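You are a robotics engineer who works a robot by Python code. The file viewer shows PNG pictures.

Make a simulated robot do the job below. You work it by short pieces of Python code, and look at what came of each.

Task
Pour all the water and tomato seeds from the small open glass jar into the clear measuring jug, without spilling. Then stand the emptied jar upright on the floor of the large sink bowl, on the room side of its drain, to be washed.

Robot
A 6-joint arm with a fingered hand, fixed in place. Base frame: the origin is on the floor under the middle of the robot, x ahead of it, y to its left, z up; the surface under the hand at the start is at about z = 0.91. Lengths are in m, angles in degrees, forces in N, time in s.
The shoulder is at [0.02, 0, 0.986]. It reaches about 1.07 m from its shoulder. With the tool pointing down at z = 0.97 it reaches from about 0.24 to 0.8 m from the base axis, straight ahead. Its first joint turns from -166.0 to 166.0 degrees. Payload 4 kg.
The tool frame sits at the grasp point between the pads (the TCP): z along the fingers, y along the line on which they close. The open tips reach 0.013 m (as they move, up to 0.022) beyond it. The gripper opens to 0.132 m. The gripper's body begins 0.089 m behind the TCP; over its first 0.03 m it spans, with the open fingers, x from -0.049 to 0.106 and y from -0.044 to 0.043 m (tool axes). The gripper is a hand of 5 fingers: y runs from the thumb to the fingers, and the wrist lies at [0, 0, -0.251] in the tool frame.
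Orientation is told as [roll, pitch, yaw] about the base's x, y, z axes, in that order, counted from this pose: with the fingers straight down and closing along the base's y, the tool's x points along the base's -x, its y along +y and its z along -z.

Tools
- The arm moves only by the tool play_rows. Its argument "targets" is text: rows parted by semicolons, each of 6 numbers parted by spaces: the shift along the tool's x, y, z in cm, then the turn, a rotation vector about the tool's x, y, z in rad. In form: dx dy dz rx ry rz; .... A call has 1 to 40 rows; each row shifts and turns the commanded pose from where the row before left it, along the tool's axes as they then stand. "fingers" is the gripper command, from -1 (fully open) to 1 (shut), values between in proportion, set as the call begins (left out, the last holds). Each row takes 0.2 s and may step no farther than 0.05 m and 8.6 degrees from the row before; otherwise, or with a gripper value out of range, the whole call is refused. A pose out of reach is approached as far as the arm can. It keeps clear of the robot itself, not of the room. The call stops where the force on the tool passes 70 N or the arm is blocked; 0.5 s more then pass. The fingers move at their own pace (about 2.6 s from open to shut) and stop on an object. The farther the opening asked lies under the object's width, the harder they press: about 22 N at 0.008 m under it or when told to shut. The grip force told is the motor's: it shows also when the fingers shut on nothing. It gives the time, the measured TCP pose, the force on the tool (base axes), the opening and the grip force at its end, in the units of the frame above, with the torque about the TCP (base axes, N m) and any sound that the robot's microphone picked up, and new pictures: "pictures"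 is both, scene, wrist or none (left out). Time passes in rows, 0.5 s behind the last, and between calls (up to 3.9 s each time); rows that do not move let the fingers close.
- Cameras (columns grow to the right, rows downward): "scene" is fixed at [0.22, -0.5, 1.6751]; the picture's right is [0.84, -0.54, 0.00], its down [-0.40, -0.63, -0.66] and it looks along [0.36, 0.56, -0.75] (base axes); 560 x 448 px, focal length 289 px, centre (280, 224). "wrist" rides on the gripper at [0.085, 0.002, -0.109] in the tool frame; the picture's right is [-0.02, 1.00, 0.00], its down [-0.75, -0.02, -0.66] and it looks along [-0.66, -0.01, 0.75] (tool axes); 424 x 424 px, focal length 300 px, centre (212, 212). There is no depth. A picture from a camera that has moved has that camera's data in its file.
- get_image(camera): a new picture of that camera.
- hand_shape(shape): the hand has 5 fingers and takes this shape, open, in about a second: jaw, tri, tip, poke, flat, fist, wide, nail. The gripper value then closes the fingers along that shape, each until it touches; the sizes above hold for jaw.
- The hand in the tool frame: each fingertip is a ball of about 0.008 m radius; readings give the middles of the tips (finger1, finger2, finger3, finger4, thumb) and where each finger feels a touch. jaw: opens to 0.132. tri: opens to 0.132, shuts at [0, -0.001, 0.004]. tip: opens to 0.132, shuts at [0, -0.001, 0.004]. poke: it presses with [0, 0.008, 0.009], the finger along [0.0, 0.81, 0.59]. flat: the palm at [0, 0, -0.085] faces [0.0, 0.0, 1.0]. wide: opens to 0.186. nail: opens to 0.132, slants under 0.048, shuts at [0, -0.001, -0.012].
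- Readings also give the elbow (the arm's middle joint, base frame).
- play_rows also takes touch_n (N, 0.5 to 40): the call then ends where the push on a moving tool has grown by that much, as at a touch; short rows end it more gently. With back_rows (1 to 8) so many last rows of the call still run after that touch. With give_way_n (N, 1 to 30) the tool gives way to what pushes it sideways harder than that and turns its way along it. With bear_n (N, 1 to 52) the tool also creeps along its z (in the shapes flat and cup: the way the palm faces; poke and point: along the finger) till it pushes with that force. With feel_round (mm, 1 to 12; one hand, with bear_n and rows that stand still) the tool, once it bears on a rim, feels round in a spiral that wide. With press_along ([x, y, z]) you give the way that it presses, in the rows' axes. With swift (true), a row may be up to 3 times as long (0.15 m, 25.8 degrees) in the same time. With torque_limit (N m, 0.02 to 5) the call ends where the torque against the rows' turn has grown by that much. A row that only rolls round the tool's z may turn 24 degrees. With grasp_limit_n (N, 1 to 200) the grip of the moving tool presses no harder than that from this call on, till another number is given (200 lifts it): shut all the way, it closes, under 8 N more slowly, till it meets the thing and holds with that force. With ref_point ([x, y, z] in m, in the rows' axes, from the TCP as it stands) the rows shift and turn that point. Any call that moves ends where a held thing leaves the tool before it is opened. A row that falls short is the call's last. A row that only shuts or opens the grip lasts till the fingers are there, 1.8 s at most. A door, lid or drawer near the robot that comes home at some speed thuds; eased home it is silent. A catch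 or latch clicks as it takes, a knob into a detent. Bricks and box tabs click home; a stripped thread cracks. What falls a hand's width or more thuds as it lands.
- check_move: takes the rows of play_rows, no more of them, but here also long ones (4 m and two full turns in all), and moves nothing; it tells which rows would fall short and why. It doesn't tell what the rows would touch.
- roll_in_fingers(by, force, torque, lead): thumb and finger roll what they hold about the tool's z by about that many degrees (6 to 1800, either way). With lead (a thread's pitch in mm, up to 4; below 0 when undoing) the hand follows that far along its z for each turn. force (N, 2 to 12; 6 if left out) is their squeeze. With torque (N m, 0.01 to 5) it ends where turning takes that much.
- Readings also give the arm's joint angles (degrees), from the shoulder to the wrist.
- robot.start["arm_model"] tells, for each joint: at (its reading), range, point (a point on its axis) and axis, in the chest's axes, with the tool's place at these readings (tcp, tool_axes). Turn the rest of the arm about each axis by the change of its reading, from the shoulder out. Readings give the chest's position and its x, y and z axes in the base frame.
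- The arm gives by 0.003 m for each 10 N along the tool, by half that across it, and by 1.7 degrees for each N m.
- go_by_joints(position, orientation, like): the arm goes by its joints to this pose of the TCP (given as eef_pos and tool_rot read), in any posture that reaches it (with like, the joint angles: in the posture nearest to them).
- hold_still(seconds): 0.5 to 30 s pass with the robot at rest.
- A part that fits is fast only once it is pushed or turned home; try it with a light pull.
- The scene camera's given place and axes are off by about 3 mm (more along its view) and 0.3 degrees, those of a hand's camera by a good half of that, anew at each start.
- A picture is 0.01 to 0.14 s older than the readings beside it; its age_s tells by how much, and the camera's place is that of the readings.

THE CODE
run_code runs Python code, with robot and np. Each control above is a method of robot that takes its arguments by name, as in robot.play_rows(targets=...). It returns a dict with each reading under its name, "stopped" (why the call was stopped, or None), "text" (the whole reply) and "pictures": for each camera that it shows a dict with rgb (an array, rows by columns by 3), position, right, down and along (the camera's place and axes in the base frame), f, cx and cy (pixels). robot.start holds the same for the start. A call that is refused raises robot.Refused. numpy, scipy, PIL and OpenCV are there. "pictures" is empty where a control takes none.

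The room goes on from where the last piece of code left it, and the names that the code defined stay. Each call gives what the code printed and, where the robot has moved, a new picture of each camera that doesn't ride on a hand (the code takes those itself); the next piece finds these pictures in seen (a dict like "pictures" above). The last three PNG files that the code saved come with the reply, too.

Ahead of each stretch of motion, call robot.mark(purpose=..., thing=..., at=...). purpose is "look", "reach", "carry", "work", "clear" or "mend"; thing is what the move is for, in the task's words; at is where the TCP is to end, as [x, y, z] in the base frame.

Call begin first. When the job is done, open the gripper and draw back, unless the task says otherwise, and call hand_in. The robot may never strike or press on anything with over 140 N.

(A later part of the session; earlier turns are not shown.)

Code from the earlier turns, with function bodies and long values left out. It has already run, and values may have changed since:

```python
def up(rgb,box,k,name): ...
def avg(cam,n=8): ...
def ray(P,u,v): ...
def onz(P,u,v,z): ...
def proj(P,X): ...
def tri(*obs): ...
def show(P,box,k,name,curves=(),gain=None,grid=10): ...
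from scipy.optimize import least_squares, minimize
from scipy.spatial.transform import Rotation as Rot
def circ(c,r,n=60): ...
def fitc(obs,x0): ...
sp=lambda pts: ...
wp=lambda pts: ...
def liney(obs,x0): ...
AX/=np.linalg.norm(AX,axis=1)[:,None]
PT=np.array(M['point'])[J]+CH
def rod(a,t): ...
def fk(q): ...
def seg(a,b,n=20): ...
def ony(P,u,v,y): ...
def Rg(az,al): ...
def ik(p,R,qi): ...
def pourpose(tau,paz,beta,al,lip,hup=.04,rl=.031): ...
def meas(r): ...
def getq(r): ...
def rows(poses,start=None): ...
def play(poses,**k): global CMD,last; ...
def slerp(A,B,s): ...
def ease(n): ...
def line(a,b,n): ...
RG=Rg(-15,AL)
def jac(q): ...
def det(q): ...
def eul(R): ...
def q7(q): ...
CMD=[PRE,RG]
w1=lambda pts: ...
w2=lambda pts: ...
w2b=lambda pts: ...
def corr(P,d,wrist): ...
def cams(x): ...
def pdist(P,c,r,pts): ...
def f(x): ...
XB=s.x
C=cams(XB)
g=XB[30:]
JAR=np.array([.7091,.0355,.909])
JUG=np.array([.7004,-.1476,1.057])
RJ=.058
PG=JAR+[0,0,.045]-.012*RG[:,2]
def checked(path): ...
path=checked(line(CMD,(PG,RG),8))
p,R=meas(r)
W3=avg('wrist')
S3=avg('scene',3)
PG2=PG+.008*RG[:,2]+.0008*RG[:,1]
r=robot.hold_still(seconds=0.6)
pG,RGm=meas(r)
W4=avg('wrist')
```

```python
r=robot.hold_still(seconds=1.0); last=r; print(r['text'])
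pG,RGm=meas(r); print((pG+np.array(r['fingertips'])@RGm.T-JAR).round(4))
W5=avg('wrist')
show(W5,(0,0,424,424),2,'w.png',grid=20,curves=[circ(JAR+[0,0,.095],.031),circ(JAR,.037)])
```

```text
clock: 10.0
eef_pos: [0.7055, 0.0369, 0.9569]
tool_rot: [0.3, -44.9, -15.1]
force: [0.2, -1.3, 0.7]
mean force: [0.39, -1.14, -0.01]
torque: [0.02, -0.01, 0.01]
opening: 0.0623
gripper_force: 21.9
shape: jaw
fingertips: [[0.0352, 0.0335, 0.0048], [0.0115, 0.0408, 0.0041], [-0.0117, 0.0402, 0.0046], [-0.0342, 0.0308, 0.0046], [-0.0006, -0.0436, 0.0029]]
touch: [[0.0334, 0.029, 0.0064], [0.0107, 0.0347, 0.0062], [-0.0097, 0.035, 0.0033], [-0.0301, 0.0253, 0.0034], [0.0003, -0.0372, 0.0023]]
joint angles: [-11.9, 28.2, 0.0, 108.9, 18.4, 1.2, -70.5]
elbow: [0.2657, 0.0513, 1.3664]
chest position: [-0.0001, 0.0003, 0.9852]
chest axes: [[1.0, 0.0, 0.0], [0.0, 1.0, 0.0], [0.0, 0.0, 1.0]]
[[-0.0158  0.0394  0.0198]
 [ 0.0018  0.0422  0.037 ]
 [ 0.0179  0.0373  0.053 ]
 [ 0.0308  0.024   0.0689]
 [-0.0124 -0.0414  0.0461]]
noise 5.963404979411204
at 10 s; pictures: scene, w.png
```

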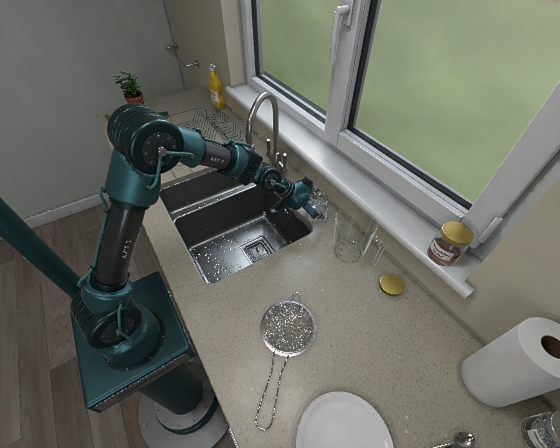

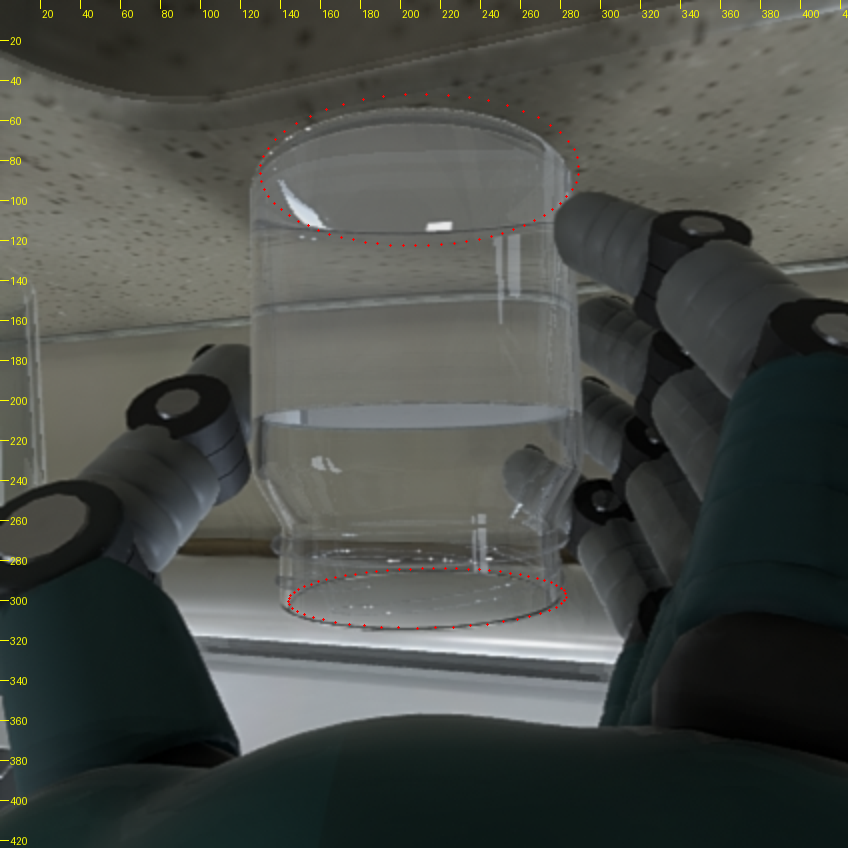

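```python
JB=RGm.T@(JAR+[0,-.0008,0]-pG); HJ=.0954
# jar frame: z its axis, x the hand's forward way
RJ0=rod([0,0,1],np.radians(-15)); RJT=RJ0.T@RGm      # tool axes in the jar frame
TJ=RJ0.T@(pG-(JAR+[0,-.0008,0]))                       # TCP in the jar frame (origin: base centre)
print(TJ)
def tool_from_jar(b,Rj): return b+Rj@TJ,Rj@RJT
def jar_from_tool(p,R): Rj=R@RJT.T; return p-Rj@TJ,Rj
def dirz(a): return np.array([np.cos(np.radians(a)),np.sin(np.radians(a)),0])
def pp(tau,paz,beta,lip):
    P=dirz(paz); Rt=rod(np.cross([0,0,1],P),np.radians(tau))
    return tool_from_jar(lip-Rt@(np.array([0,0,HJ])+.031*P),Rt@rod([0,0,1],np.radians(paz+beta)))
HS=[]
def add(name,pts,r): HS.extend((name,np.array(p),r) for p in pts)
for x,yt in zip((.035,.012,-.012,-.035),(.034,.041,.04,.031)):
    add('finger',np.r_[seg([x,yt,.005],[x,.058,-.03],5),seg([x,.058,-.03],[x,.035,-.085],6)],.012)
add('thumb',np.r_[seg([0,-.044,.003],[0,-.062,-.03],5),seg([0,-.062,-.03],[0,-.035,-.085],6)],.014)
add('palm',[[x,y,z] for x in np.linspace(-.036,.036,5) for y in np.linspace(-.031,.031,5) for z in (-.1,-.123)],.017)
add('box',[[-.063,0,-.112],[-.063,0,-.127]],.018); add('cam',[[.085,0,-.109]],.026); add('wrist',seg([0,0,-.14],[0,0,-.22],6),.032)
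HN=np.array([h[0] for h in HS]);HP=np.array([h[1] for h in HS]);HR=np.array([h[2] for h in HS])
JP=np.concatenate([circ([0,0,z],r,36) for z,r in [(0,.037),(.015,.037),(.03,.037),(.045,.037),(.056,.037),(.067,.037),(.08,.034),(HJ,.032)]])
def body(p,R,q):
    b,Rj=jar_from_tool(p,R); L=fk(q)[2]; X=[p+HP@R.T,b+JP@Rj.T]; r=[HR,np.zeros(len(JP))]; N=[HN,['jar']*len(JP)]
    def cyl(i,rad,h,name):
        a=AX[i]; e=np.cross(a,[1,0,0]); e/=np.linalg.norm(e); e2=np.cross(a,e); t=np.linspace(0,6.28,20)
        P=np.concatenate([PT[i]+a*s+rad*(np.outer(np.cos(t),e)+np.outer(np.sin(t),e2)) for s in (-h,0,h)]+[[PT[i]+a*(h+.02),PT[i]-a*(h+.02)]])
        X.append(P@L[i][0].T+L[i][1]); r.append(np.zeros(len(P))); N.append([name]*len(P))
    cyl(4,.038,.047,'j6'); cyl(3,.045,.055,'j5')
    P=seg(PT[2],PT[3],10); X.append(P@L[2][0].T+L[2][1]); r.append(np.full(10,.055)); N.append(['fore']*10)
    return np.concatenate(X),np.concatenate(r),np.concatenate(N)
def dcyl(X,c,r,top): 
    a=np.linalg.norm(X[:,:2]-c[:2],axis=1)-r; b=X[:,2]-top; return np.where((a<0)&(b<0),np.maximum(a,b),np.hypot(np.maximum(a,0),np.maximum(b,0)))
print('spout',tri((C['W0'],198,251),(C['W1'],194,235),(C['W2'],78,233))[0].round(3),'handle',tri((C['S'],385,246),(C['W0'],108,255),(C['W1'],99,236))[0].round(3))
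TAP=np.r_[seg([.73,.337,.91],[.73,.337,1.18]),[[.675+.055*np.cos(t),.337,1.185+.055*np.sin(t)] for t in np.linspace(0,3.14,10)],seg([.62,.337,1.18],[.615,.337,1.05]),seg([.73,.275,.96],[.73,.275,1.03],6)]
def env(X):
    D={'jug':np.minimum.reduce([dcyl(X,JUG,.06,1.058),dcyl(X,JUG+[0,.06,0],.014,1.058),dcyl(X,JUG+[.0,-.075,0],.022,1.05)]),
       'sill':np.hypot(np.maximum(.775-X[:,0],0),np.maximum(X[:,2]-1.04,0)),'window':.87-X[:,0],
       'tap':np.linalg.norm(X[:,None]-TAP,axis=2).min(1)-.014}
    e=np.stack([X[:,0]-.272,.655-X[:,0],X[:,1]+.015,.312-X[:,1]],1); top=np.array([.91,.91,.91,.89])
    D['counter']=np.hypot(np.maximum(e,0),np.maximum(X[:,2:3]-top,0)).min(1)
    return D
def clear(p,R,q,keys=None):
    X,r,N=body(p,R,q); return ' '.join(f'{k}:{(d-r).min()*1000:.0f}({N[(d-r).argmin()]})' for k,d in env(X).items() if (d-r).min()<.06)
for paz,beta in ((-120,45),(-125,40),(-130,35),(-130,25),(-135,25),(-135,15),(-140,15),(-140,30)):
    p,R=pp(135,paz,beta,JUG-.015*dirz(paz)+[0,0,.03]); q,e=ik(p,R,[35,41,102,-70,-25,7]); print(paz,beta,q.round(0),round(e,3),det(q)[0],clear(p,R,q))
for paz,beta in ((-105,45),(-110,45),(-110,40),(-115,40),(-115,35),(-120,40)):
  for tau in (35,50):
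    p,R=pp(tau,paz,beta,JUG-.022*dirz(paz)+[0,0,.05 if tau==50 else .07]); q,e=ik(p,R,[6,26,81,0,40,-8]); print(tau,paz,beta,q.round(0),round(e,3),det(q)[0],clear(p,R,q))
```

```text
[-0.00404673  0.00119329  0.0479    ]
spout [ 0.699 -0.075  1.051] handle [ 0.718 -0.247  1.035]
-120 45 [ 37.  40. 102. -82. -24.   7.] 0.0 -1.654 jug:12(box)
-125 40 [ 36.  38. 104. -79. -25.  12.] 0.0 -1.64 jug:13(box)
-130 35 [ 36.  37. 105. -76. -25.  17.] 0.0 -1.626 jug:15(box)
-130 25 [ 37.  38.  98. -78. -17.  27.] 0.0 -1.824 jug:17(box)
-135 25 [ 36.  36. 102. -74. -22.  27.] 0.0 -1.722 jug:17(box)
-135 15 [ 38.  39.  95. -77. -13.  37.] 0.0 -1.886 jug:18(box)
-140 15 [ 37.  36. 100. -74. -18.  36.] 0.0 -1.803 jug:18(box)
-140 30 [ 34.  33. 109. -68. -31.  22.] 0.0 -1.469 jug:16(box)
35 -105 45 [  3.  24.  81.   9.  44. -31.] 0.0 -1.541 jug:-0(jar) sill:26(jar)
50 -105 45 [ 11.  24.  84. -14.  39. -15.] 0.0 -1.666 jug:3(jar) sill:23(jar)
35 -110 45 [  1.  26.  79.  13.  46. -28.] 0.0 -1.504 jug:0(jar) sill:22(jar)
50 -110 45 [  9.  24.  84. -10.  39. -13.] 0.0 -1.681 jug:4(jar) sill:17(jar)
35 -110 40 [  0.  28.  75.  17.  51. -27.] 0.0 -1.332 jug:1(jar) sill:22(jar)
50 -110 40 [ 9. 26. 80. -9. 45. -9.] 0.0 -1.541 jug:4(jar) sill:18(jar)
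35 -115 40 [ -1.  29.  72.  22.  52. -26.] 0.0 -1.252 jug:3(jar) sill:18(jar)
50 -115 40 [ 7. 26. 79. -4. 45. -6.] 0.0 -1.54 jug:7(thumb) sill:13(jar)
35 -115 35 [ -2.  32.  67.  27.  58. -27.] 0.0 -1.012 jug:2(jar) sill:18(jar)
50 -115 35 [ 7. 28. 75. -4. 51. -3.] 0.0 -1.363 jug:7(jar) sill:13(jar)
35 -120 40 [ -2.  32.  68.  28.  54. -25.] 0.0 -1.144 jug:3(jar) sill:16(jar)
50 -120 40 [ 6. 27. 78.  1. 46. -4.] 0.0 -1.528 jug:7(thumb) sill:10(jar)
at 10 s; pictures: none, as the robot has not moved
```

```python
from scipy.interpolate import PchipInterpolator as PCH
def bez(Ps,s):
    Ps=[np.array(p,float) for p in Ps]
    while len(Ps)>1: Ps=[a+(b-a)*s for a,b in zip(Ps,Ps[1:])]
    return Ps[0]
def sm(x): x=np.clip(x,0,1); return x*x*(3-2*x)
TA=[40,52,70,90,110,135]
fpaz=PCH(TA,[-106,-109,-114,-120,-127,-135]); fbeta=PCH(TA,[45,43,39,35,30,25])
fh=PCH(TA,[.078,.060,.040,.028,.028,.036]); fd=PCH(TA,[.024,.022,.022,.02,.017,.013])
def pour(t): return pp(t,float(fpaz(t)),float(fbeta(t)),JUG-float(fd(t))*dirz(float(fpaz(t)))+[0,0,float(fh(t))])
b0,Rj0=jar_from_tool(*CMD); paz0=-106
l0=b0+Rj0@[0,0,HJ]+.031*dirz(paz0); l1=JUG-.024*dirz(paz0)+[0,0,.078]
def carry(s):
    p,R=pp(40*sm((s-.3)/.7),paz0,91+(45-91)*sm((s-.08)/.92),bez([l0,l0+[-.003,0,.13],l1+[-.015,.08,.035],l1],s))
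    return p,R
def audit(path,q,every=1):
    for i,(p,R) in enumerate(path):
        q,e=ik(p,R,q)
        if i%every==0 or i==len(path)-1: print(i,p.round(3),q.round(0),round(e,3),det(q)[0],clear(p,R,q))
    return q
pathA=[carry(s) for s in ease(18)]
q=audit(pathA,getq(last))
taus=PCH([0,4,8,27,35,38],[40,47.5,57,102,131,135])(np.arange(1,39)); print(taus.round(1))
pathB=[pour(t) for t in taus]
q=audit(pathB,q,2)
print(robot.check_move(targets=rows(pathA+pathB[1::2]))['text'])
```

```text
0 [0.706 0.037 0.96 ] [-12.  28. 109.  18.   1. -71.] 0.0 -2.031 jug:49(thumb) sill:21(finger) counter:2(jar)
1 [0.706 0.037 0.968] [-12.  27. 108.  18.   2. -71.] 0.0 -2.03 jug:48(thumb) sill:21(finger) counter:10(jar)
2 [0.706 0.037 0.982] [-12.  26. 108.  18.   4. -72.] 0.0 -2.026 jug:48(thumb) sill:22(finger) counter:24(jar)
3 [0.705 0.035 0.999] [-12.  25. 107.  19.   6. -72.] 0.0 -2.019 jug:47(thumb) sill:22(finger) counter:41(jar)
4 [0.705 0.033 1.018] [-12.  24. 105.  20.   9. -72.] 0.0 -2.009 jug:46(thumb) sill:22(finger) counter:60(jar)
5 [0.704 0.028 1.037] [-13.  23. 103.  22.  13. -71.] 0.0 -1.994 jug:45(thumb) sill:27(finger)
6 [0.704 0.022 1.055] [-14.  23. 100.  26.  17. -70.] 0.0 -1.971 jug:42(thumb) sill:31(jar)
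7 [0.704 0.016 1.073] [-14.  22.  97.  29.  21. -66.] 0.0 -1.933 jug:39(thumb) sill:30(jar)
8 [0.705 0.009 1.089] [-14.  22.  94.  29.  25. -60.] 0.0 -1.876 jug:40(thumb) sill:29(jar)
9 [0.707 0.002 1.103] [-12.  22.  91.  27.  30. -53.] 0.0 -1.795 jug:43(thumb) sill:31(jar)
10 [ 0.709 -0.008  1.114] [ -9.  22.  88.  23.  35. -46.] 0.0 -1.7 jug:42(jar) sill:37(jar)
11 [ 0.712 -0.019  1.122] [ -6.  22.  85.  18.  40. -38.] 0.0 -1.609 jug:39(jar) sill:41(jar)
12 [ 0.714 -0.031  1.126] [ -2.  22.  83.  12.  43. -32.] 0.0 -1.539 jug:34(jar) sill:43(jar)
13 [ 0.716 -0.043  1.127] [  1.  23.  82.   8.  45. -28.] 0.0 -1.498 jug:28(jar) sill:42(jar)
14 [ 0.718 -0.054  1.126] [  3.  23.  81.   4.  45. -26.] 0.0 -1.483 jug:22(jar) sill:40(jar)
15 [ 0.719 -0.062  1.124] [  4.  23.  80.   3.  46. -25.] 0.0 -1.485 jug:17(jar) sill:38(jar)
16 [ 0.72  -0.067  1.122] [  5.  24.  80.   2.  45. -25.] 0.0 -1.492 jug:12(jar) sill:35(jar)
17 [ 0.721 -0.069  1.121] [  5.  24.  80.   2.  45. -25.] 0.0 -1.496 jug:11(jar) sill:35(jar)
[ 41.7  43.5  45.5  47.5  49.7  52.1  54.6  57.   59.3  61.6  63.9  66.1
  68.3  70.5  72.6  74.8  77.   79.2  81.5  83.8  86.2  88.6  91.1  93.7
  96.3  99.1 102.  105.3 109.2 113.4 117.6 121.8 125.5 128.7 131.  132.7
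 134.1 135. ]
0 [ 0.721 -0.069  1.12 ] [  6.  24.  80.  -0.  45. -22.] 0.0 -1.507 jug:12(jar) sill:33(jar)
2 [ 0.723 -0.07   1.118] [  8.  24.  81.  -5.  44. -17.] 0.0 -1.534 jug:11(jar) sill:31(jar)
4 [ 0.724 -0.07   1.116] [ 10.  24.  81. -11.  43. -12.] 0.0 -1.565 jug:13(jar) sill:29(jar)
6 [ 0.726 -0.071  1.115] [ 12.  24.  82. -16.  41.  -6.] 0.0 -1.602 jug:15(jar) sill:27(jar)
8 [ 0.728 -0.072  1.114] [ 14.  25.  82. -21.  39.  -1.] 0.0 -1.64 jug:14(thumb) sill:26(jar)
10 [ 0.729 -0.073  1.113] [ 16.  25.  82. -26.  37.   4.] 0.0 -1.68 jug:13(thumb) sill:26(jar)
12 [ 0.73  -0.074  1.113] [ 18.  26.  83. -30.  35.   9.] 0.0 -1.722 jug:13(thumb) sill:26(jar)
14 [ 0.732 -0.076  1.114] [ 19.  26.  83. -34.  32.  12.] 0.0 -1.767 jug:14(thumb) sill:27(jar)
16 [ 0.732 -0.079  1.115] [ 21.  27.  84. -37.  29.  16.] 0.0 -1.817 jug:15(thumb) sill:30(jar)
18 [ 0.733 -0.082  1.116] [ 23.  27.  85. -40.  26.  19.] 0.0 -1.868 jug:16(thumb) sill:32(jar)
20 [ 0.733 -0.085  1.117] [ 24.  27.  86. -43.  22.  21.] 0.0 -1.914 jug:18(thumb) sill:36(jar)
22 [ 0.733 -0.089  1.121] [ 26.  28.  88. -46.  18.  24.] 0.0 -1.952 jug:22(jar) sill:43(jar)
24 [ 0.733 -0.094  1.125] [ 28.  28.  89. -49.  14.  27.] 0.0 -1.984 jug:24(jar) sill:51(jar)
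26 [ 0.732 -0.099  1.129] [ 29.  29.  91. -52.   9.  29.] 0.0 -2.006 jug:26(jar) sill:58(jar)
28 [ 0.73  -0.107  1.134] [ 31.  30.  93. -56.   3.  31.] 0.0 -2.01 jug:26(jar)
30 [ 0.726 -0.115  1.139] [ 33.  31.  96. -61.  -5.  31.] 0.0 -1.967 jug:27(jar)
32 [ 0.722 -0.123  1.145] [ 35.  33.  99. -66. -13.  30.] 0.0 -1.881 jug:30(jar)
34 [ 0.718 -0.128  1.149] [ 36.  34. 101. -71. -18.  29.] 0.0 -1.797 jug:26(box)
36 [ 0.716 -0.131  1.151] [ 36.  35. 102. -73. -20.  28.] 0.0 -1.743 jug:23(box)
37 [ 0.715 -0.132  1.151] [ 36.  36. 102. -74. -21.  27.] 0.0 -1.726 jug:22(box)
Traceback (most recent call last):
  File "code16", line 27, in <module>
    print(robot.check_move(targets=rows(pathA+pathB[1::2]))['text'])
                                   ~~~~^^^^^^^^^^^^^^^^^^^
  File "code6", line 10, in rows
    assert np.linalg.norm(d)<=.0499 and np.degrees(np.linalg.norm(w))<=8.55,(np.linalg.norm(d),np.degrees(np.linalg.norm(w)))
           ^^^^^^^^^^^^^^^^^^^^^^^^^^^^^^^^^^^^^^^^^^^^^^^^^^^^^^^^^^^^^^^^
AssertionError: (np.float64(0.016135993612753478), np.float64(9.33665504587581))
at 10 s; pictures: none, as the robot has not moved
```

```python
def rows_long(poses):
    p,R=CMD; out=[]
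    for p2,R2 in poses:
        out.append(' '.join(f'{v:.4f}' for v in np.r_[R.T@(p2-p)*100,Rot.from_matrix(R.T@R2).as_rotvec()])); p,R=p2,R2
    return '; '.join(out)
pathA=[carry(s) for s in ease(23)]
t=robot.check_move(targets=rows_long(pathA+pathB[4::3]))['text']; print(t); assert 'every row is in reach' in t
robot.mark(purpose='carry',thing='small open glass jar',at=pathA[-1][0].round(3).tolist())
r=play(pathA)
def jarcurves(r):
    b,Rj=jar_from_tool(*meas(r)); return [b+circ([0,0,HJ],.031)@Rj.T,b+circ([0,0,0],.037)@Rj.T]
def look(r,box=(290,150,410,275)):
    global Wn,Sn
    Wn=corr(avg('wrist',4),XB[6:12],1); Sn=corr(avg('scene',3),XB[:6],0)
    cv=jarcurves(r)+[circ(JUG,RJ)]
    show(Wn,(0,0,424,424),2,'w.png',grid=20,curves=cv); show(Sn,box,7,'s2.png',curves=cv,gain=1.5)
look(r)
```

```text
every row is in reach
fingertips at the last pose, as now bent (base frame): [[0.728, -0.15, 1.195], [0.735, -0.162, 1.176], [0.739, -0.167, 1.152], [0.739, -0.164, 1.127], [0.699, -0.093, 1.139]]
clock: 14.9
eef_pos: [0.7206, -0.0689, 1.1219]
tool_rot: [28.0, -12.8, -75.1]
force: [-1.0, 0.0, -3.3]
torque: [0.0, 0.0, -0.03]
opening: 0.0609
gripper_force: 22.4
shape: jaw
fingertips: [[0.0352, 0.0335, 0.0048], [0.0115, 0.0408, 0.0041], [-0.0117, 0.0402, 0.0046], [-0.0352, 0.0276, 0.0054], [-0.0006, -0.0436, 0.0029]]
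touch: [[0.0319, 0.0292, 0.0068], [0.0108, 0.035, 0.0048], [-0.01, 0.0356, 0.0041], [-0.0318, 0.0247, 0.0037], [0.0011, -0.0372, 0.0034]]
joint angles: [4.9, 23.8, 0.0, 80.2, 1.9, 45.5, -24.7]
elbow: [0.239, -0.0202, 1.3848]
joints allow a turn about the tool's z of: [190.0, -140.0]
chest position: [-0.0001, 0.0003, 0.9852]
chest axes: [[1.0, 0.0, 0.0], [0.0, 1.0, 0.0], [0.0, 0.0, 1.0]]
err mm [-0.2  0.2  1. ] deg [-0.19 -0.04  0.08]
noise 2.980304135595871
noise 1.3526864683581032
at 15 s; pictures: scene, w.png, s2.png
```

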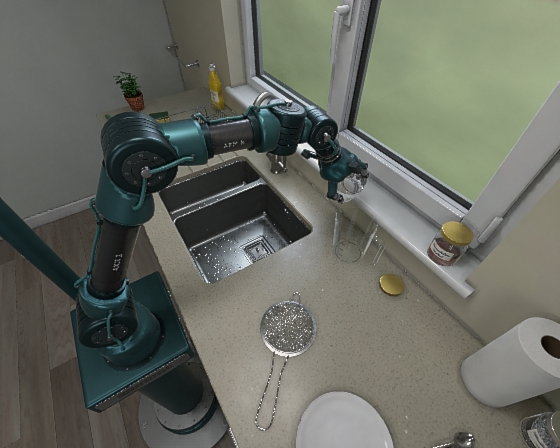

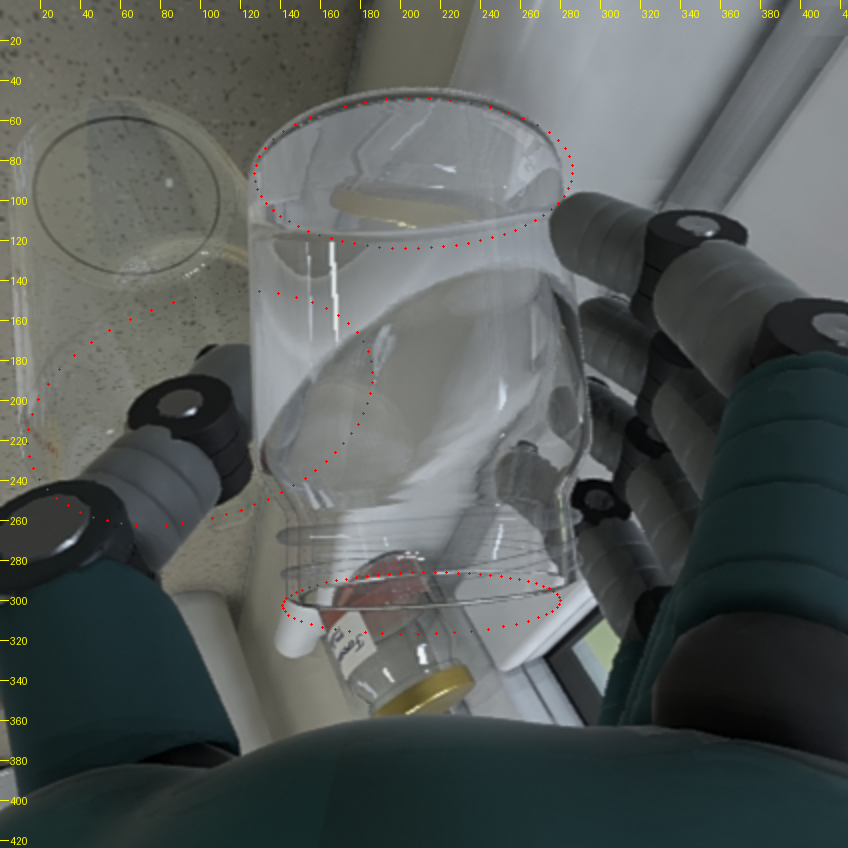

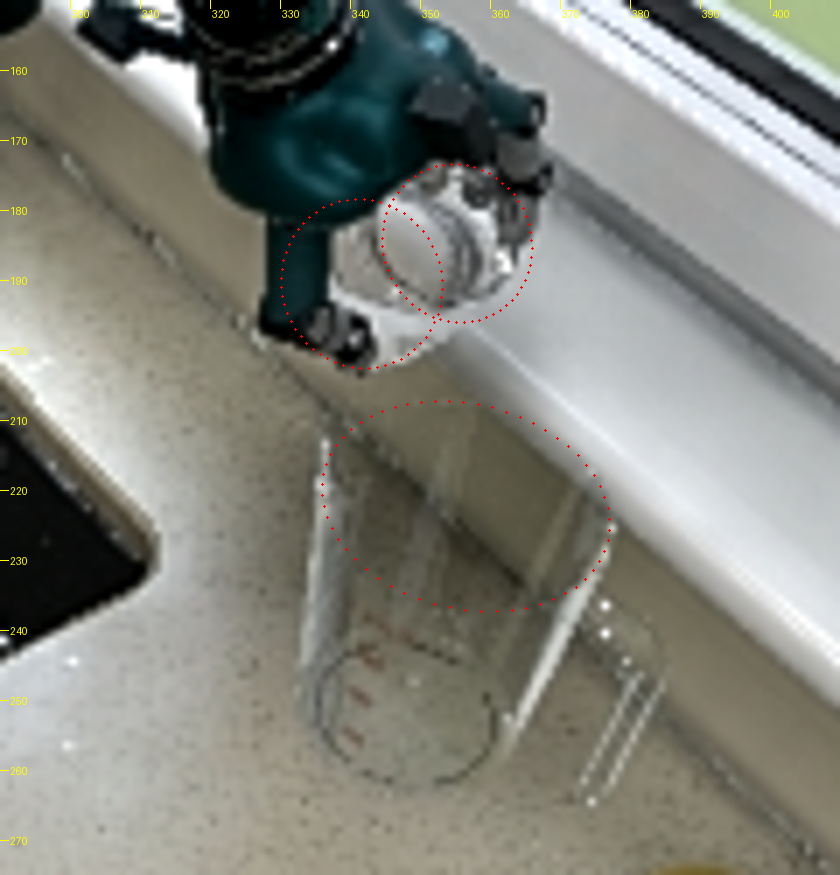

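```python
W6=corr(avg('wrist',8),XB[6:12],1)
show(W6,(110,30,310,330),4,'w.png',gain=2)
show(corr(W5,XB[6:12],1),(110,30,310,330),4,'w2.png',gain=2)
show(W6,(0,30,200,280),4,'w3.png',gain=2.5,curves=[circ([JUG[0],JUG[1],g[8]],g[9])])
```

```text
noise 1.8587171087002246
at 16 s; pictures: w.png, w2.png, w3.png
```

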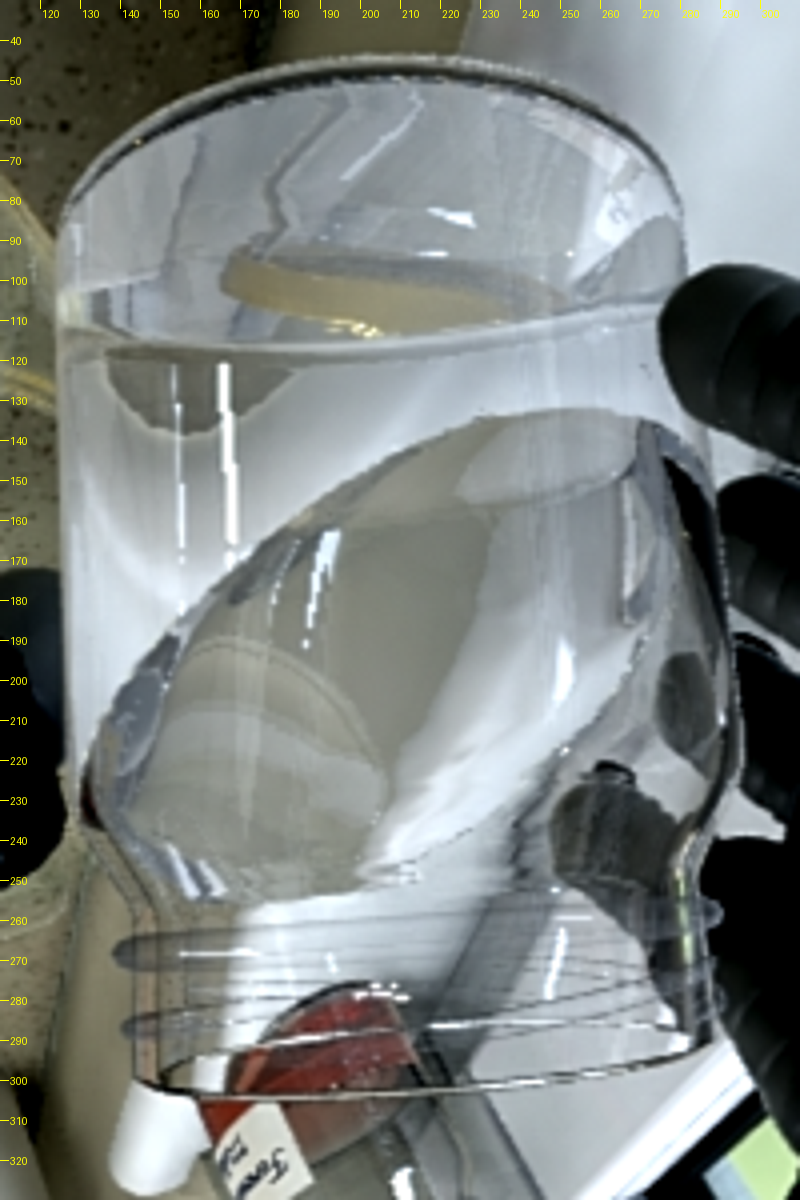

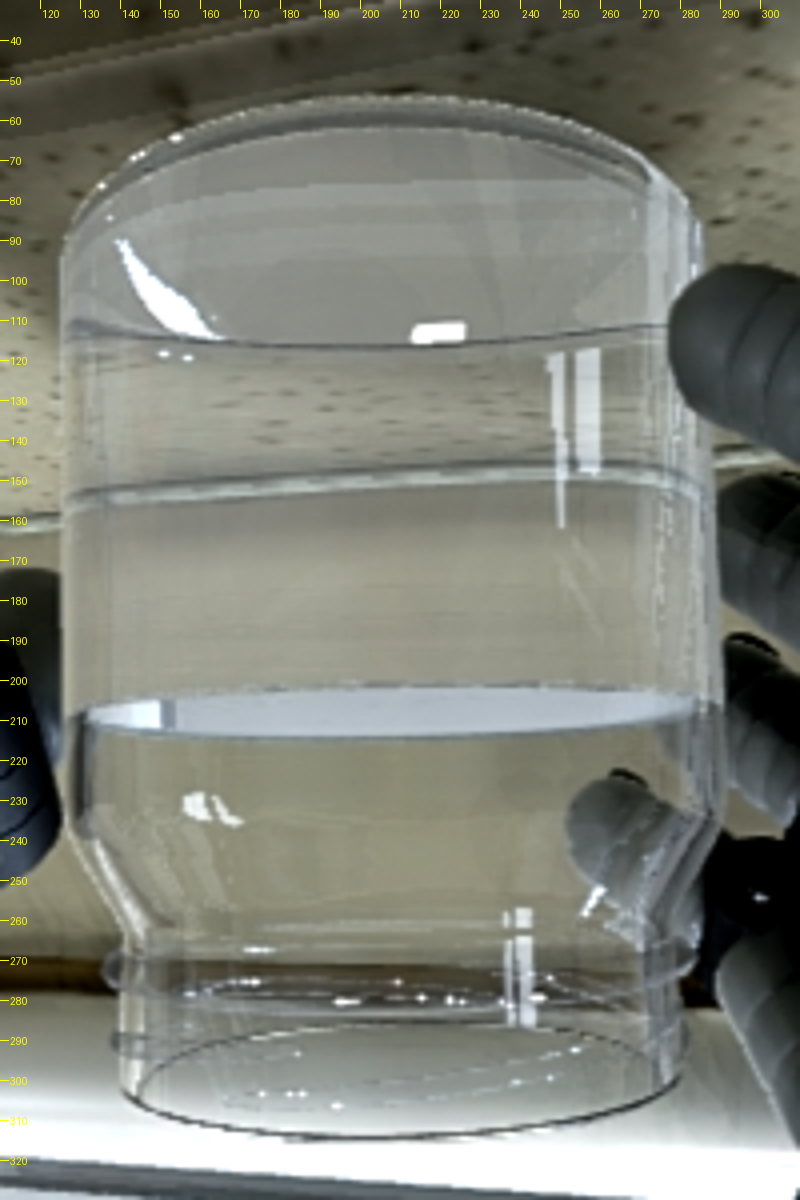

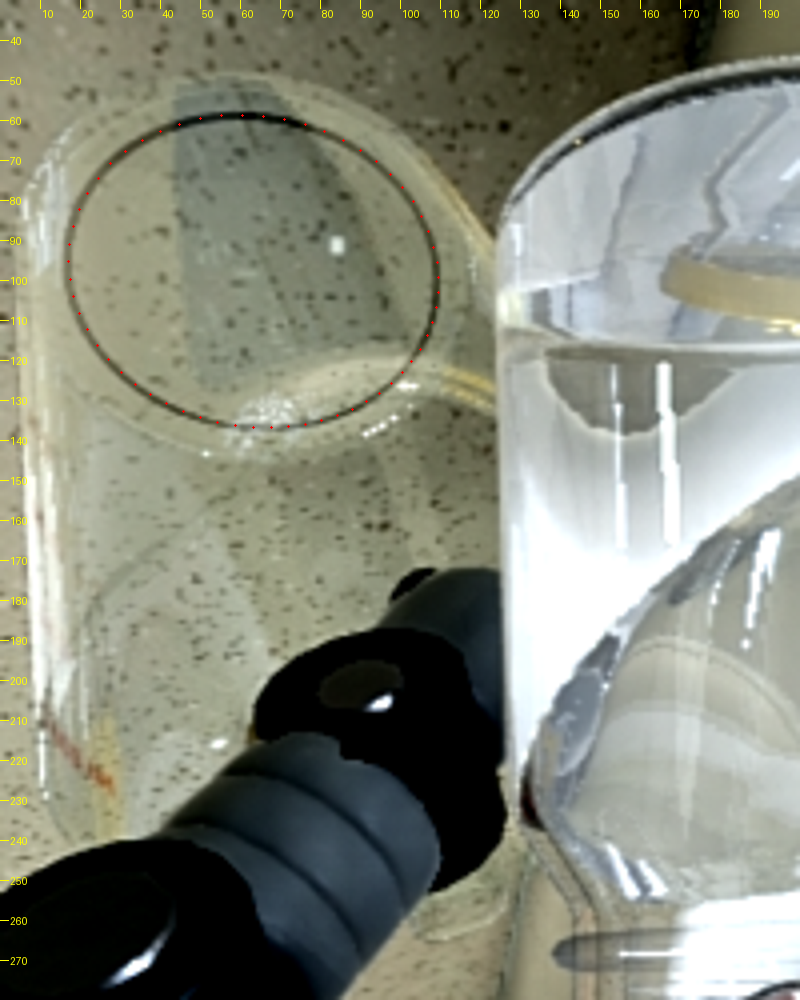

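```python
k4=lambda pts:np.array([(110+x/4,30+y/4) for x,y in pts])
def cdist(P,pts3,pts):
    q=proj(P,pts3); a=q; b=np.roll(q,-1,0); out=[]
    for p in pts:
        t=np.clip(((p-a)*(b-a)).sum(1)/((b-a)**2).sum(1),0,1); v=p-(a+t[:,None]*(b-a)); d=np.linalg.norm(v,axis=1); i=d.argmin()
        out.append(d[i]*np.sign((b-a)[i,0]*v[i,1]-(b-a)[i,1]*v[i,0]))
    return np.array(out)
def sdist(P,b,u,r,pts):
    o=[]
    for p in pts:
        d=ray(P,*p); n=np.cross(d,u); n/=np.linalg.norm(n); o.append((abs((P['position']-b)@n)-r)*2000)
    return np.array(o)
FA=dict(rim=k4([(122,1085),(160,1111),(250,1131),(380,1138),(500,1130),(620,1106),(680,1078)]),inn=k4([(140,1095),(180,1060),(280,1033),(420,1022),(560,1032),(630,1055)]),
        base=k4([(75,215),(130,160),(250,111),(400,95),(540,112),(640,160),(695,215)]),side=k4([(60,300),(61,500),(63,780),(704,250),(716,550),(725,780)]))
FB=dict(rim=k4([(135,1078),(180,1092),(300,1098),(450,1091),(600,1072),(705,1047)]),inn=k4([(162,1075),(220,1052),(330,1034),(480,1025),(660,1028)]),
        base=k4([(72,195),(130,130),(250,75),(400,56),(530,72),(620,118),(680,190)]),side=k4([(56,280),(60,500),(66,740),(687,250),(720,520),(742,730)]))
def jres(P,b,Rj,F,d):
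    return np.r_[cdist(P,b+circ([0,0,d[0]],d[1],200)@Rj.T,F['rim']),cdist(P,b+circ([0,0,d[0]],d[2],200)@Rj.T,F['inn'])*.5,cdist(P,b+circ([0,0,d[3]],d[4],200)@Rj.T,F['base']),sdist(P,b,Rj[:,2],d[4],F['side'])]
W5c=corr(W5,XB[6:12],1)
s=least_squares(lambda x:np.r_[jres(W5c,np.r_[x[:2],.909],np.eye(3),FA,x[2:]),(x[6]-.0372)*5000],[.709,.035,.095,.032,.029,.003,.037],x_scale=.001); DJ=s.x[2:]; print(s.x.round(4),s.fun.round(1))
def fitjar(P,r,F):
    b,Rj=jar_from_tool(*meas(r))
    def pose(x):
        R2=Rj@Rot.from_rotvec([x[3],x[4],0]).as_matrix(); return b+Rj@([0,0,.047]+x[:3])-R2@[0,0,.047],R2
    s=least_squares(lambda x:jres(P,*pose(x),F,DJ),np.zeros(5),x_scale=[.001]*3+[.02]*2)
    print('shift mm',(s.x[:3]*1000).round(1),'turn',np.degrees(s.x[3:]).round(1),s.fun.round(1)); return pose(s.x)
b,Rj=fitjar(W6,last,FB); u=Rj[:,2]
print('tilt',np.degrees(np.arccos(u[2])),'paz',np.degrees(np.arctan2(u[1],u[0])))
rim=b+circ([0,0,HJ],.031,360)@Rj.T; print('lip rel jug',rim[rim[:,2].argmin()]-JUG)
show(W6,(110,30,310,330),4,'w.png',gain=2,curves=[b+circ([0,0,DJ[0]],DJ[1])@Rj.T,b+circ([0,0,DJ[3]],DJ[4])@Rj.T])
```

```text
[0.7092 0.0333 0.0954 0.0312 0.0289 0.0028 0.0372] [ 0.3  0.5  0.1 -0.1  0.3  0.8 -1.  -1.   1.   0.5  0.2  0.3  0.9 -0.8
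 -0.6  0.4  0.8  0.8 -1.2 -0.7  0.8  0.5  0.   0.1  0.2  0.3 -0. ]
shift mm [-1.1  0.2 -3.4] turn [-2.9 -5.1] [-0.1  0.2 -0.3 -0.4  0.2  0.4  0.4 -0.1 -0.3  0.   0.1 -0.7 -0.1  0.1
  0.1  0.5 -0.7  0.2  0.2  0.4  0.3 -0.1  0.4  0. ]
tilt 34.23544669370489 paz -108.80703639187104
lip rel jug [0.004862   0.02884007 0.08236554]
at 16 s; pictures: w.png
```

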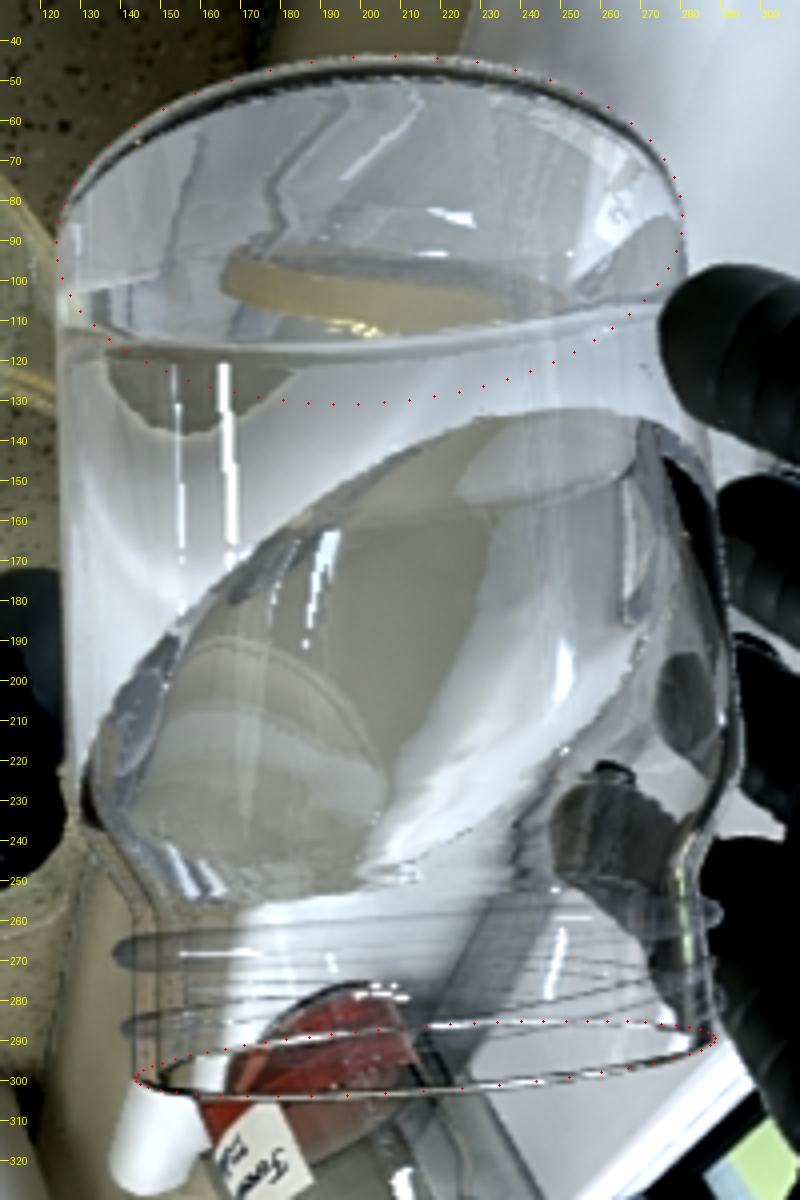

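```python
a=Wn['rgb'].mean(2); c=W6['rgb'].mean(2)
import cv2
print('drift rim px',cv2.phaseCorrelate(a[280:310,140:290].copy(),c[280:310,140:290].copy()),cv2.phaseCorrelate(a[38:70,150:260].copy(),c[38:70,150:260].copy()))
p,R=meas(last); RJT=Rj.T@R; TJ=Rj.T@(p-b); print(TJ,np.degrees(np.arccos(-RJT[2,2])))
bc,Rjc=jar_from_tool(*CMD); u=Rjc[:,2]; tau0=np.degrees(np.arccos(u[2])); pz0=np.degrees(np.arctan2(u[1],u[0]))
Rt=rod(np.cross([0,0,1],dirz(pz0)),np.radians(tau0)); Rz=Rt.T@Rjc; be0=np.degrees(np.arctan2(Rz[1,0],Rz[0,0]))-pz0
lip0=bc+Rt@(np.array([0,0,HJ])+.031*dirz(pz0))-JUG; print(tau0,pz0,be0,lip0)
TA=[tau0,50,70,90,110,135]
fpaz=PCH(TA,[pz0,-111,-116,-122,-130,-139]); fbeta=PCH(TA,[be0,46,41,36,30,22])
flip=PCH(TA,[lip0]+[-d*dirz(float(fpaz(t)))+[0,0,h] for t,d,h in zip(TA[1:],[.022,.021,.019,.016,.011],[.064,.042,.029,.029,.042])])
def pour(t): return pp(t,float(fpaz(t)),float(fbeta(t)),JUG+flip(t))
taus=PCH([0,1,5,9,28,36,40],[tau0,tau0+1.2,46,57,102,130,135])(np.arange(1,41)); print(taus.round(1))
pathB=[pour(t) for t in taus]
q=audit(pathB,getq(last),2)
print(robot.check_move(targets=rows(pathB))['text'])
```

```text
drift rim px ((-0.08161955114297825, -0.046903959961500874), 0.998885107299994) ((0.0279960082543127, -0.041427370873808655), 0.992040666213242)
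[-0.00254493  0.0007596   0.05162551] 39.92864721043907
34.40161517354625 -108.73353681945548 47.18007211687485 [0.0049345  0.02866639 0.08123243]
[ 35.6  37.6  40.2  43.2  46.   48.7  51.5  54.3  57.   59.5  62.   64.4
  66.7  68.9  71.1  73.3  75.5  77.7  79.8  82.1  84.3  86.6  88.9  91.3
  93.8  96.5  99.2 102.  105.2 109.  113.  117.2 121.1 124.7 127.8 130.
 131.7 133.1 134.3 135. ]
0 [ 0.721 -0.07   1.121] [  6.  24.  81.  -0.  45. -23.] 0.0 -1.508 jug:10(jar) sill:32(jar)
2 [ 0.723 -0.072  1.12 ] [  8.  24.  81.  -7.  43. -18.] 0.0 -1.551 jug:11(jar) sill:30(jar)
4 [ 0.725 -0.074  1.119] [ 11.  24.  82. -14.  41. -12.] 0.0 -1.606 jug:13(jar) sill:29(jar)
6 [ 0.727 -0.076  1.118] [ 14.  24.  83. -21.  38.  -6.] 0.0 -1.662 jug:17(jar) sill:28(jar)
8 [ 0.729 -0.077  1.117] [ 16.  25.  83. -26.  35.  -0.] 0.0 -1.718 jug:15(thumb) sill:27(jar)
10 [ 0.73  -0.078  1.116] [ 18.  25.  84. -30.  32.   4.] 0.0 -1.767 jug:14(thumb) sill:26(jar)
12 [ 0.731 -0.08   1.115] [ 20.  26.  85. -34.  30.   9.] 0.0 -1.813 jug:13(thumb) sill:26(jar)
14 [ 0.732 -0.082  1.116] [ 22.  26.  86. -37.  27.  12.] 0.0 -1.858 jug:14(thumb) sill:28(jar)
16 [ 0.732 -0.084  1.116] [ 23.  27.  87. -40.  23.  15.] 0.0 -1.902 jug:14(thumb) sill:29(jar)
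18 [ 0.733 -0.087  1.116] [ 25.  27.  88. -43.  20.  18.] 0.0 -1.943 jug:15(thumb) sill:31(jar)
20 [ 0.733 -0.09   1.117] [ 26.  28.  89. -45.  17.  20.] 0.0 -1.978 jug:16(thumb) sill:35(jar)
22 [ 0.733 -0.093  1.119] [ 27.  28.  90. -48.  13.  22.] 0.0 -2.003 jug:19(thumb) sill:40(jar)
24 [ 0.733 -0.097  1.122] [ 29.  29.  92. -51.   9.  25.] 0.0 -2.018 jug:24(jar) sill:47(jar)
26 [ 0.732 -0.102  1.126] [ 30.  29.  94. -53.   4.  27.] 0.0 -2.02 jug:27(jar) sill:55(jar)
28 [ 0.731 -0.108  1.13 ] [ 31.  30.  96. -56.  -1.  29.] 0.0 -2.0 jug:27(jar)
30 [ 0.728 -0.115  1.134] [ 33.  31.  99. -60.  -9.  30.] 0.0 -1.936 jug:27(jar)
32 [ 0.724 -0.123  1.141] [ 34.  33. 101. -66. -16.  30.] 0.0 -1.829 jug:23(box)
34 [ 0.719 -0.129  1.147] [ 35.  35. 103. -71. -22.  29.] 0.0 -1.718 jug:19(box)
36 [ 0.717 -0.133  1.151] [ 36.  36. 104. -74. -25.  28.] 0.0 -1.647 jug:17(box)
38 [ 0.715 -0.135  1.153] [ 36.  37. 104. -77. -27.  27.] 0.0 -1.597 jug:15(box)
39 [ 0.714 -0.135  1.154] [ 36.  37. 105. -77. -28.  26.] 0.0 -1.583 jug:15(box)
every row is in reach
fingertips at the last pose, as now bent (base frame): [[0.724, -0.159, 1.196], [0.731, -0.168, 1.175], [0.736, -0.171, 1.152], [0.736, -0.164, 1.127], [0.7, -0.095, 1.144]]
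at 16 s; pictures: scene
```

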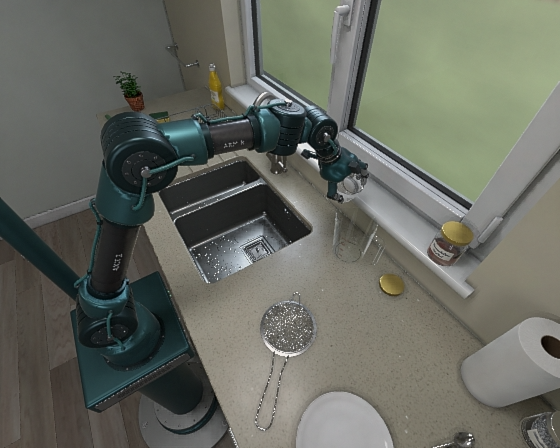

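```python
robot.mark(purpose='work',thing='pour water and tomato seeds from the jar into the measuring jug',at=pathB[-1][0].round(3).tolist())
r=play(pathB)
r=robot.hold_still(seconds=2.0); last=r; print(r['text'])
look(r,(290,150,420,285))
```

```text
clock: 24.1
eef_pos: [0.7141, -0.1358, 1.1545]
tool_rot: [120.9, 74.9, -35.0]
force: [-0.2, -0.1, -1.7]
torque: [-0.03, -0.04, -0.01]
opening: 0.0608
gripper_force: 22.4
shape: jaw
fingertips: [[0.0352, 0.0335, 0.0048], [0.0115, 0.0408, 0.0041], [-0.0117, 0.0402, 0.0046], [-0.0352, 0.0276, 0.0054], [-0.0006, -0.0436, 0.0029]]
touch: [[0.0318, 0.0282, 0.0071], [0.0118, 0.0344, 0.0048], [-0.0101, 0.035, 0.0045], [-0.0304, 0.0243, 0.0043], [0.0011, -0.0364, 0.0032]]
joint angles: [36.2, 37.2, 0.0, 104.3, -77.5, -27.4, 26.3]
elbow: [0.27, -0.1793, 1.325]
joints allow a turn about the tool's z of: [140.0, -190.0]
chest position: [-0.0001, 0.0003, 0.9852]
chest axes: [[1.0, 0.0, 0.0], [0.0, 1.0, 0.0], [0.0, 0.0, 1.0]]
err mm [ 0.2 -0.3  0.8] deg [0.13 0.03 0.3 ]
clock: 26.1
eef_pos: [0.7141, -0.1355, 1.1544]
tool_rot: [120.9, 74.9, -35.0]
force: [-0.5, -0.1, -1.6]
mean force: [-0.18, 0.01, -1.87]
torque: [0.0, 0.01, 0.02]
opening: 0.0608
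gripper_force: 22.3
shape: jaw
fingertips: [[0.0352, 0.0335, 0.0048], [0.0115, 0.0408, 0.0041], [-0.0117, 0.0402, 0.0046], [-0.0352, 0.0276, 0.0054], [-0.0006, -0.0436, 0.0029]]
touch: [[0.0316, 0.0276, 0.0069], [0.0106, 0.0352, 0.005], [-0.0102, 0.0356, 0.0041], [-0.0312, 0.0246, 0.0038], [0.0007, -0.037, 0.002]]
joint angles: [36.2, 37.2, 0.0, 104.3, -77.5, -27.4, 26.3]
elbow: [0.27, -0.1793, 1.325]
chest position: [-0.0001, 0.0003, 0.9852]
chest axes: [[1.0, 0.0, 0.0], [0.0, 1.0, 0.0], [0.0, 0.0, 1.0]]
noise 3.2459715496721704
noise 1.0816076666271242
at 26 s; pictures: scene, w.png, s2.png
```

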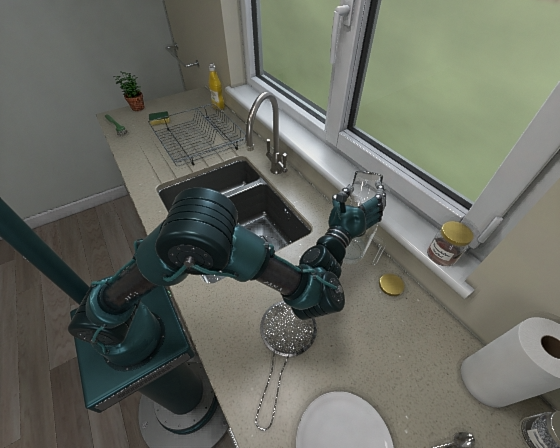

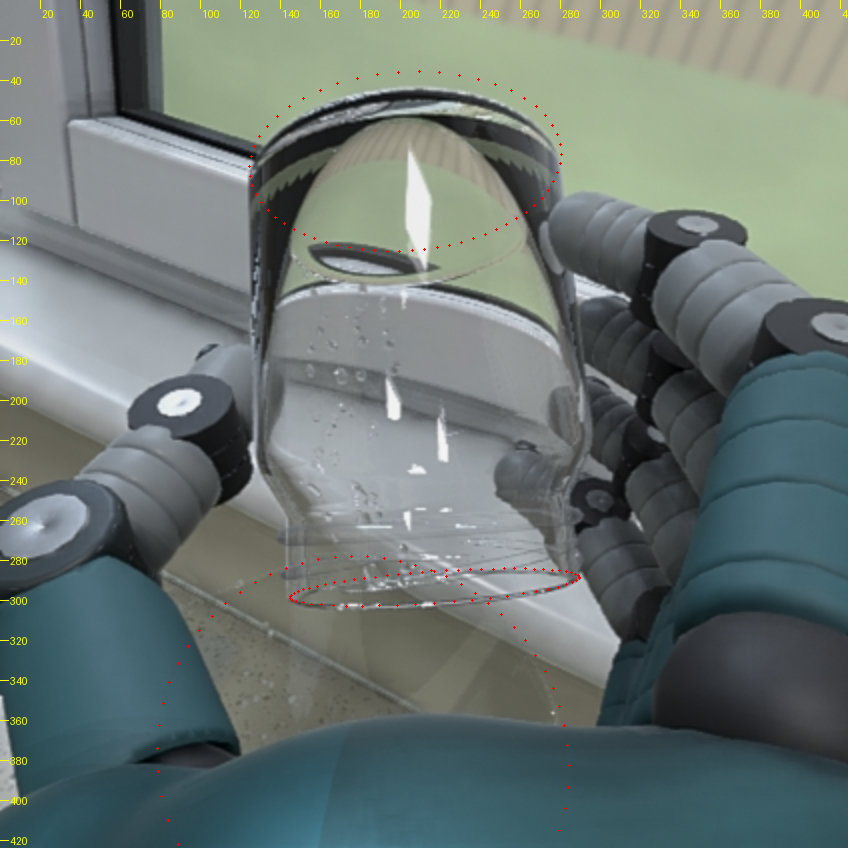

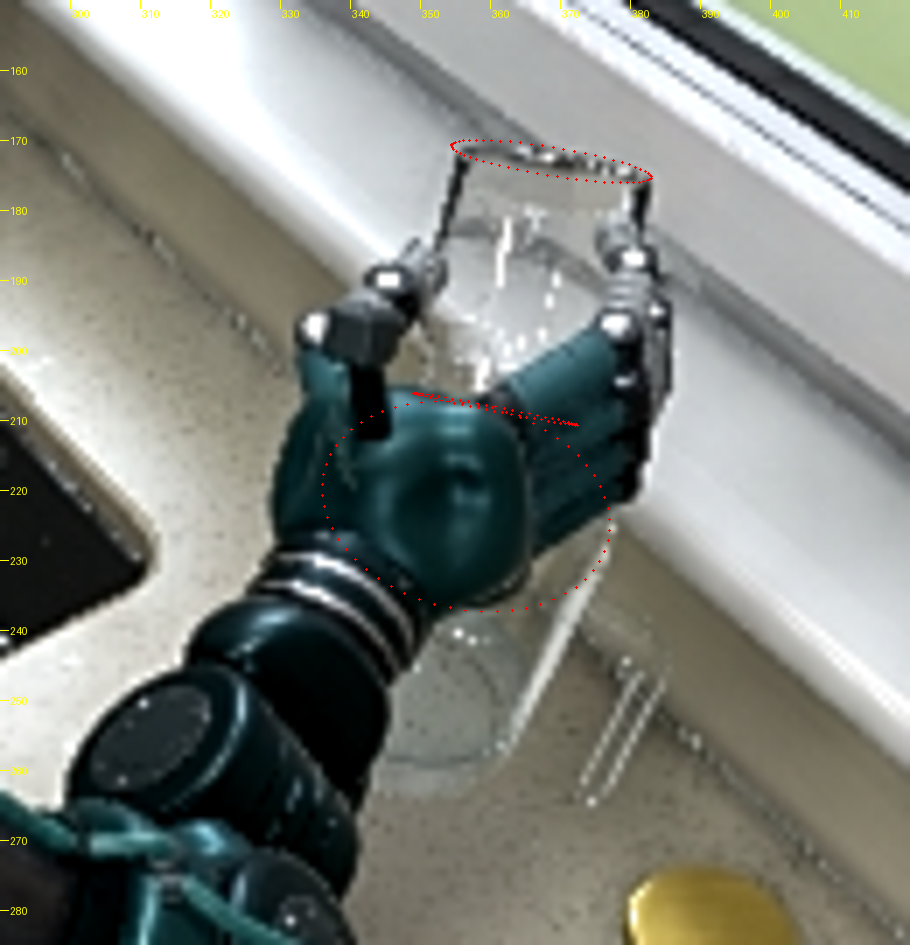

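```python
show(Wn,(110,30,310,330),4,'w.png',gain=1.5)
print('divider',[onz(C['S'],u,v,.888).round(3) for u,v in [(176,220),(260,185)]],'front',[onz(C['S'],u,v,.909).round(3) for u,v in [(204,280),(170,215),(213,283),(305,238)]])
print('corner',tri((C['S'],264.3,214),(C['W0'],356,134))[0].round(3),'drain',tri((C['S'],262.5,235),(C['W0'],322.5,106.5))[0].round(3),[onz(C['W0'],u,v,.712).round(3) for u,v in [(280,54.5),(333.5,53.5),(274,107)]])
print('floor',[onz(C['S'],u,v,.716).round(3) for u,v in [(190,250),(208,282)]])
def upr(b,az): return tool_from_jar(np.array(b,float),rod([0,0,1],np.radians(az)))
for az in (-60,-70,-80,-90,-100):
  for z in (.95,.85,.78,.712):
    p,R=upr([.39,.15,z],az); q,e=ik(p,R,[-44,40,112,47,53,20]); print(az,z,q.round(0),round(e,3),det(q)[0],clear(p,R,q))
```

```text
divider [array([0.278, 0.313, 0.888]), array([0.637, 0.316, 0.888])] front [array([0.266, 0.007, 0.909]), array([0.267, 0.327, 0.909]), array([ 0.285, -0.017,  0.909]), array([ 0.618, -0.025,  0.909])]
corner [0.64  0.301 0.726] drain [0.576 0.209 0.711] [array([0.462, 0.095, 0.712]), array([0.462, 0.207, 0.712]), array([0.574, 0.096, 0.712])]
floor [array([0.284, 0.298, 0.716]), array([0.287, 0.119, 0.716])]
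-60 0.95 [-55.  15. 125.  54.  43. -11.] 0.0 -1.141 
-60 0.85 [-54.  24. 132.  45.  31.   4.] 0.0 -1.287 counter:27(cam)
-60 0.78 [-54.  33. 134.  41.  23.  12.] 0.0 -1.366 counter:17(palm)
-60 0.712 [-53.  43. 134.  39.  15.  18.] 0.0 -1.431 counter:0(j6)
-70 0.95 [-54.  18. 120.  57.  49.  -7.] 0.0 -1.132 
-70 0.85 [-53.  27. 127.  46.  38.   8.] 0.0 -1.336 counter:26(cam)
-70 0.78 [-52.  35. 129.  41.  30.  16.] 0.0 -1.454 counter:7(cam)
-70 0.712 [-52.  43. 129.  38.  23.  22.] 0.0 -1.552 counter:7(cam)
-80 0.95 [-52.  21. 115.  61.  55.  -5.] 0.0 -1.076 
-80 0.85 [-51.  29. 122.  47.  45.  13.] 0.0 -1.334 counter:23(cam)
-80 0.78 [-50.  36. 124.  41.  38.  21.] 0.0 -1.489 counter:1(cam)
-80 0.712 [-49.  44. 125.  37.  31.  27.] 0.0 -1.62 counter:1(cam)
-90 0.95 [-50.  24. 111.  65.  61.  -3.] 0.0 -0.972 
-90 0.85 [-48.  31. 118.  47.  52.  17.] 0.0 -1.283 counter:22(cam)
-90 0.78 [-48.  38. 120.  41.  45.  25.] 0.0 -1.475 counter:-2(cam)
-90 0.712 [-47.  45. 120.  36.  38.  31.] 0.0 -1.635 counter:-2(cam)
-100 0.95 [-48.  27. 106.  69.  66.  -2.] 0.0 -0.826 
-100 0.85 [-46.  33. 114.  48.  58.  21.] 0.0 -1.189 counter:23(cam)
-100 0.78 [-45.  39. 116.  40.  51.  31.] 0.0 -1.415 counter:0(cam)
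-100 0.712 [-44.  46. 116.  35.  45.  37.] 0.0 -1.604 counter:0(cam)
at 26 s; pictures: w.png
```

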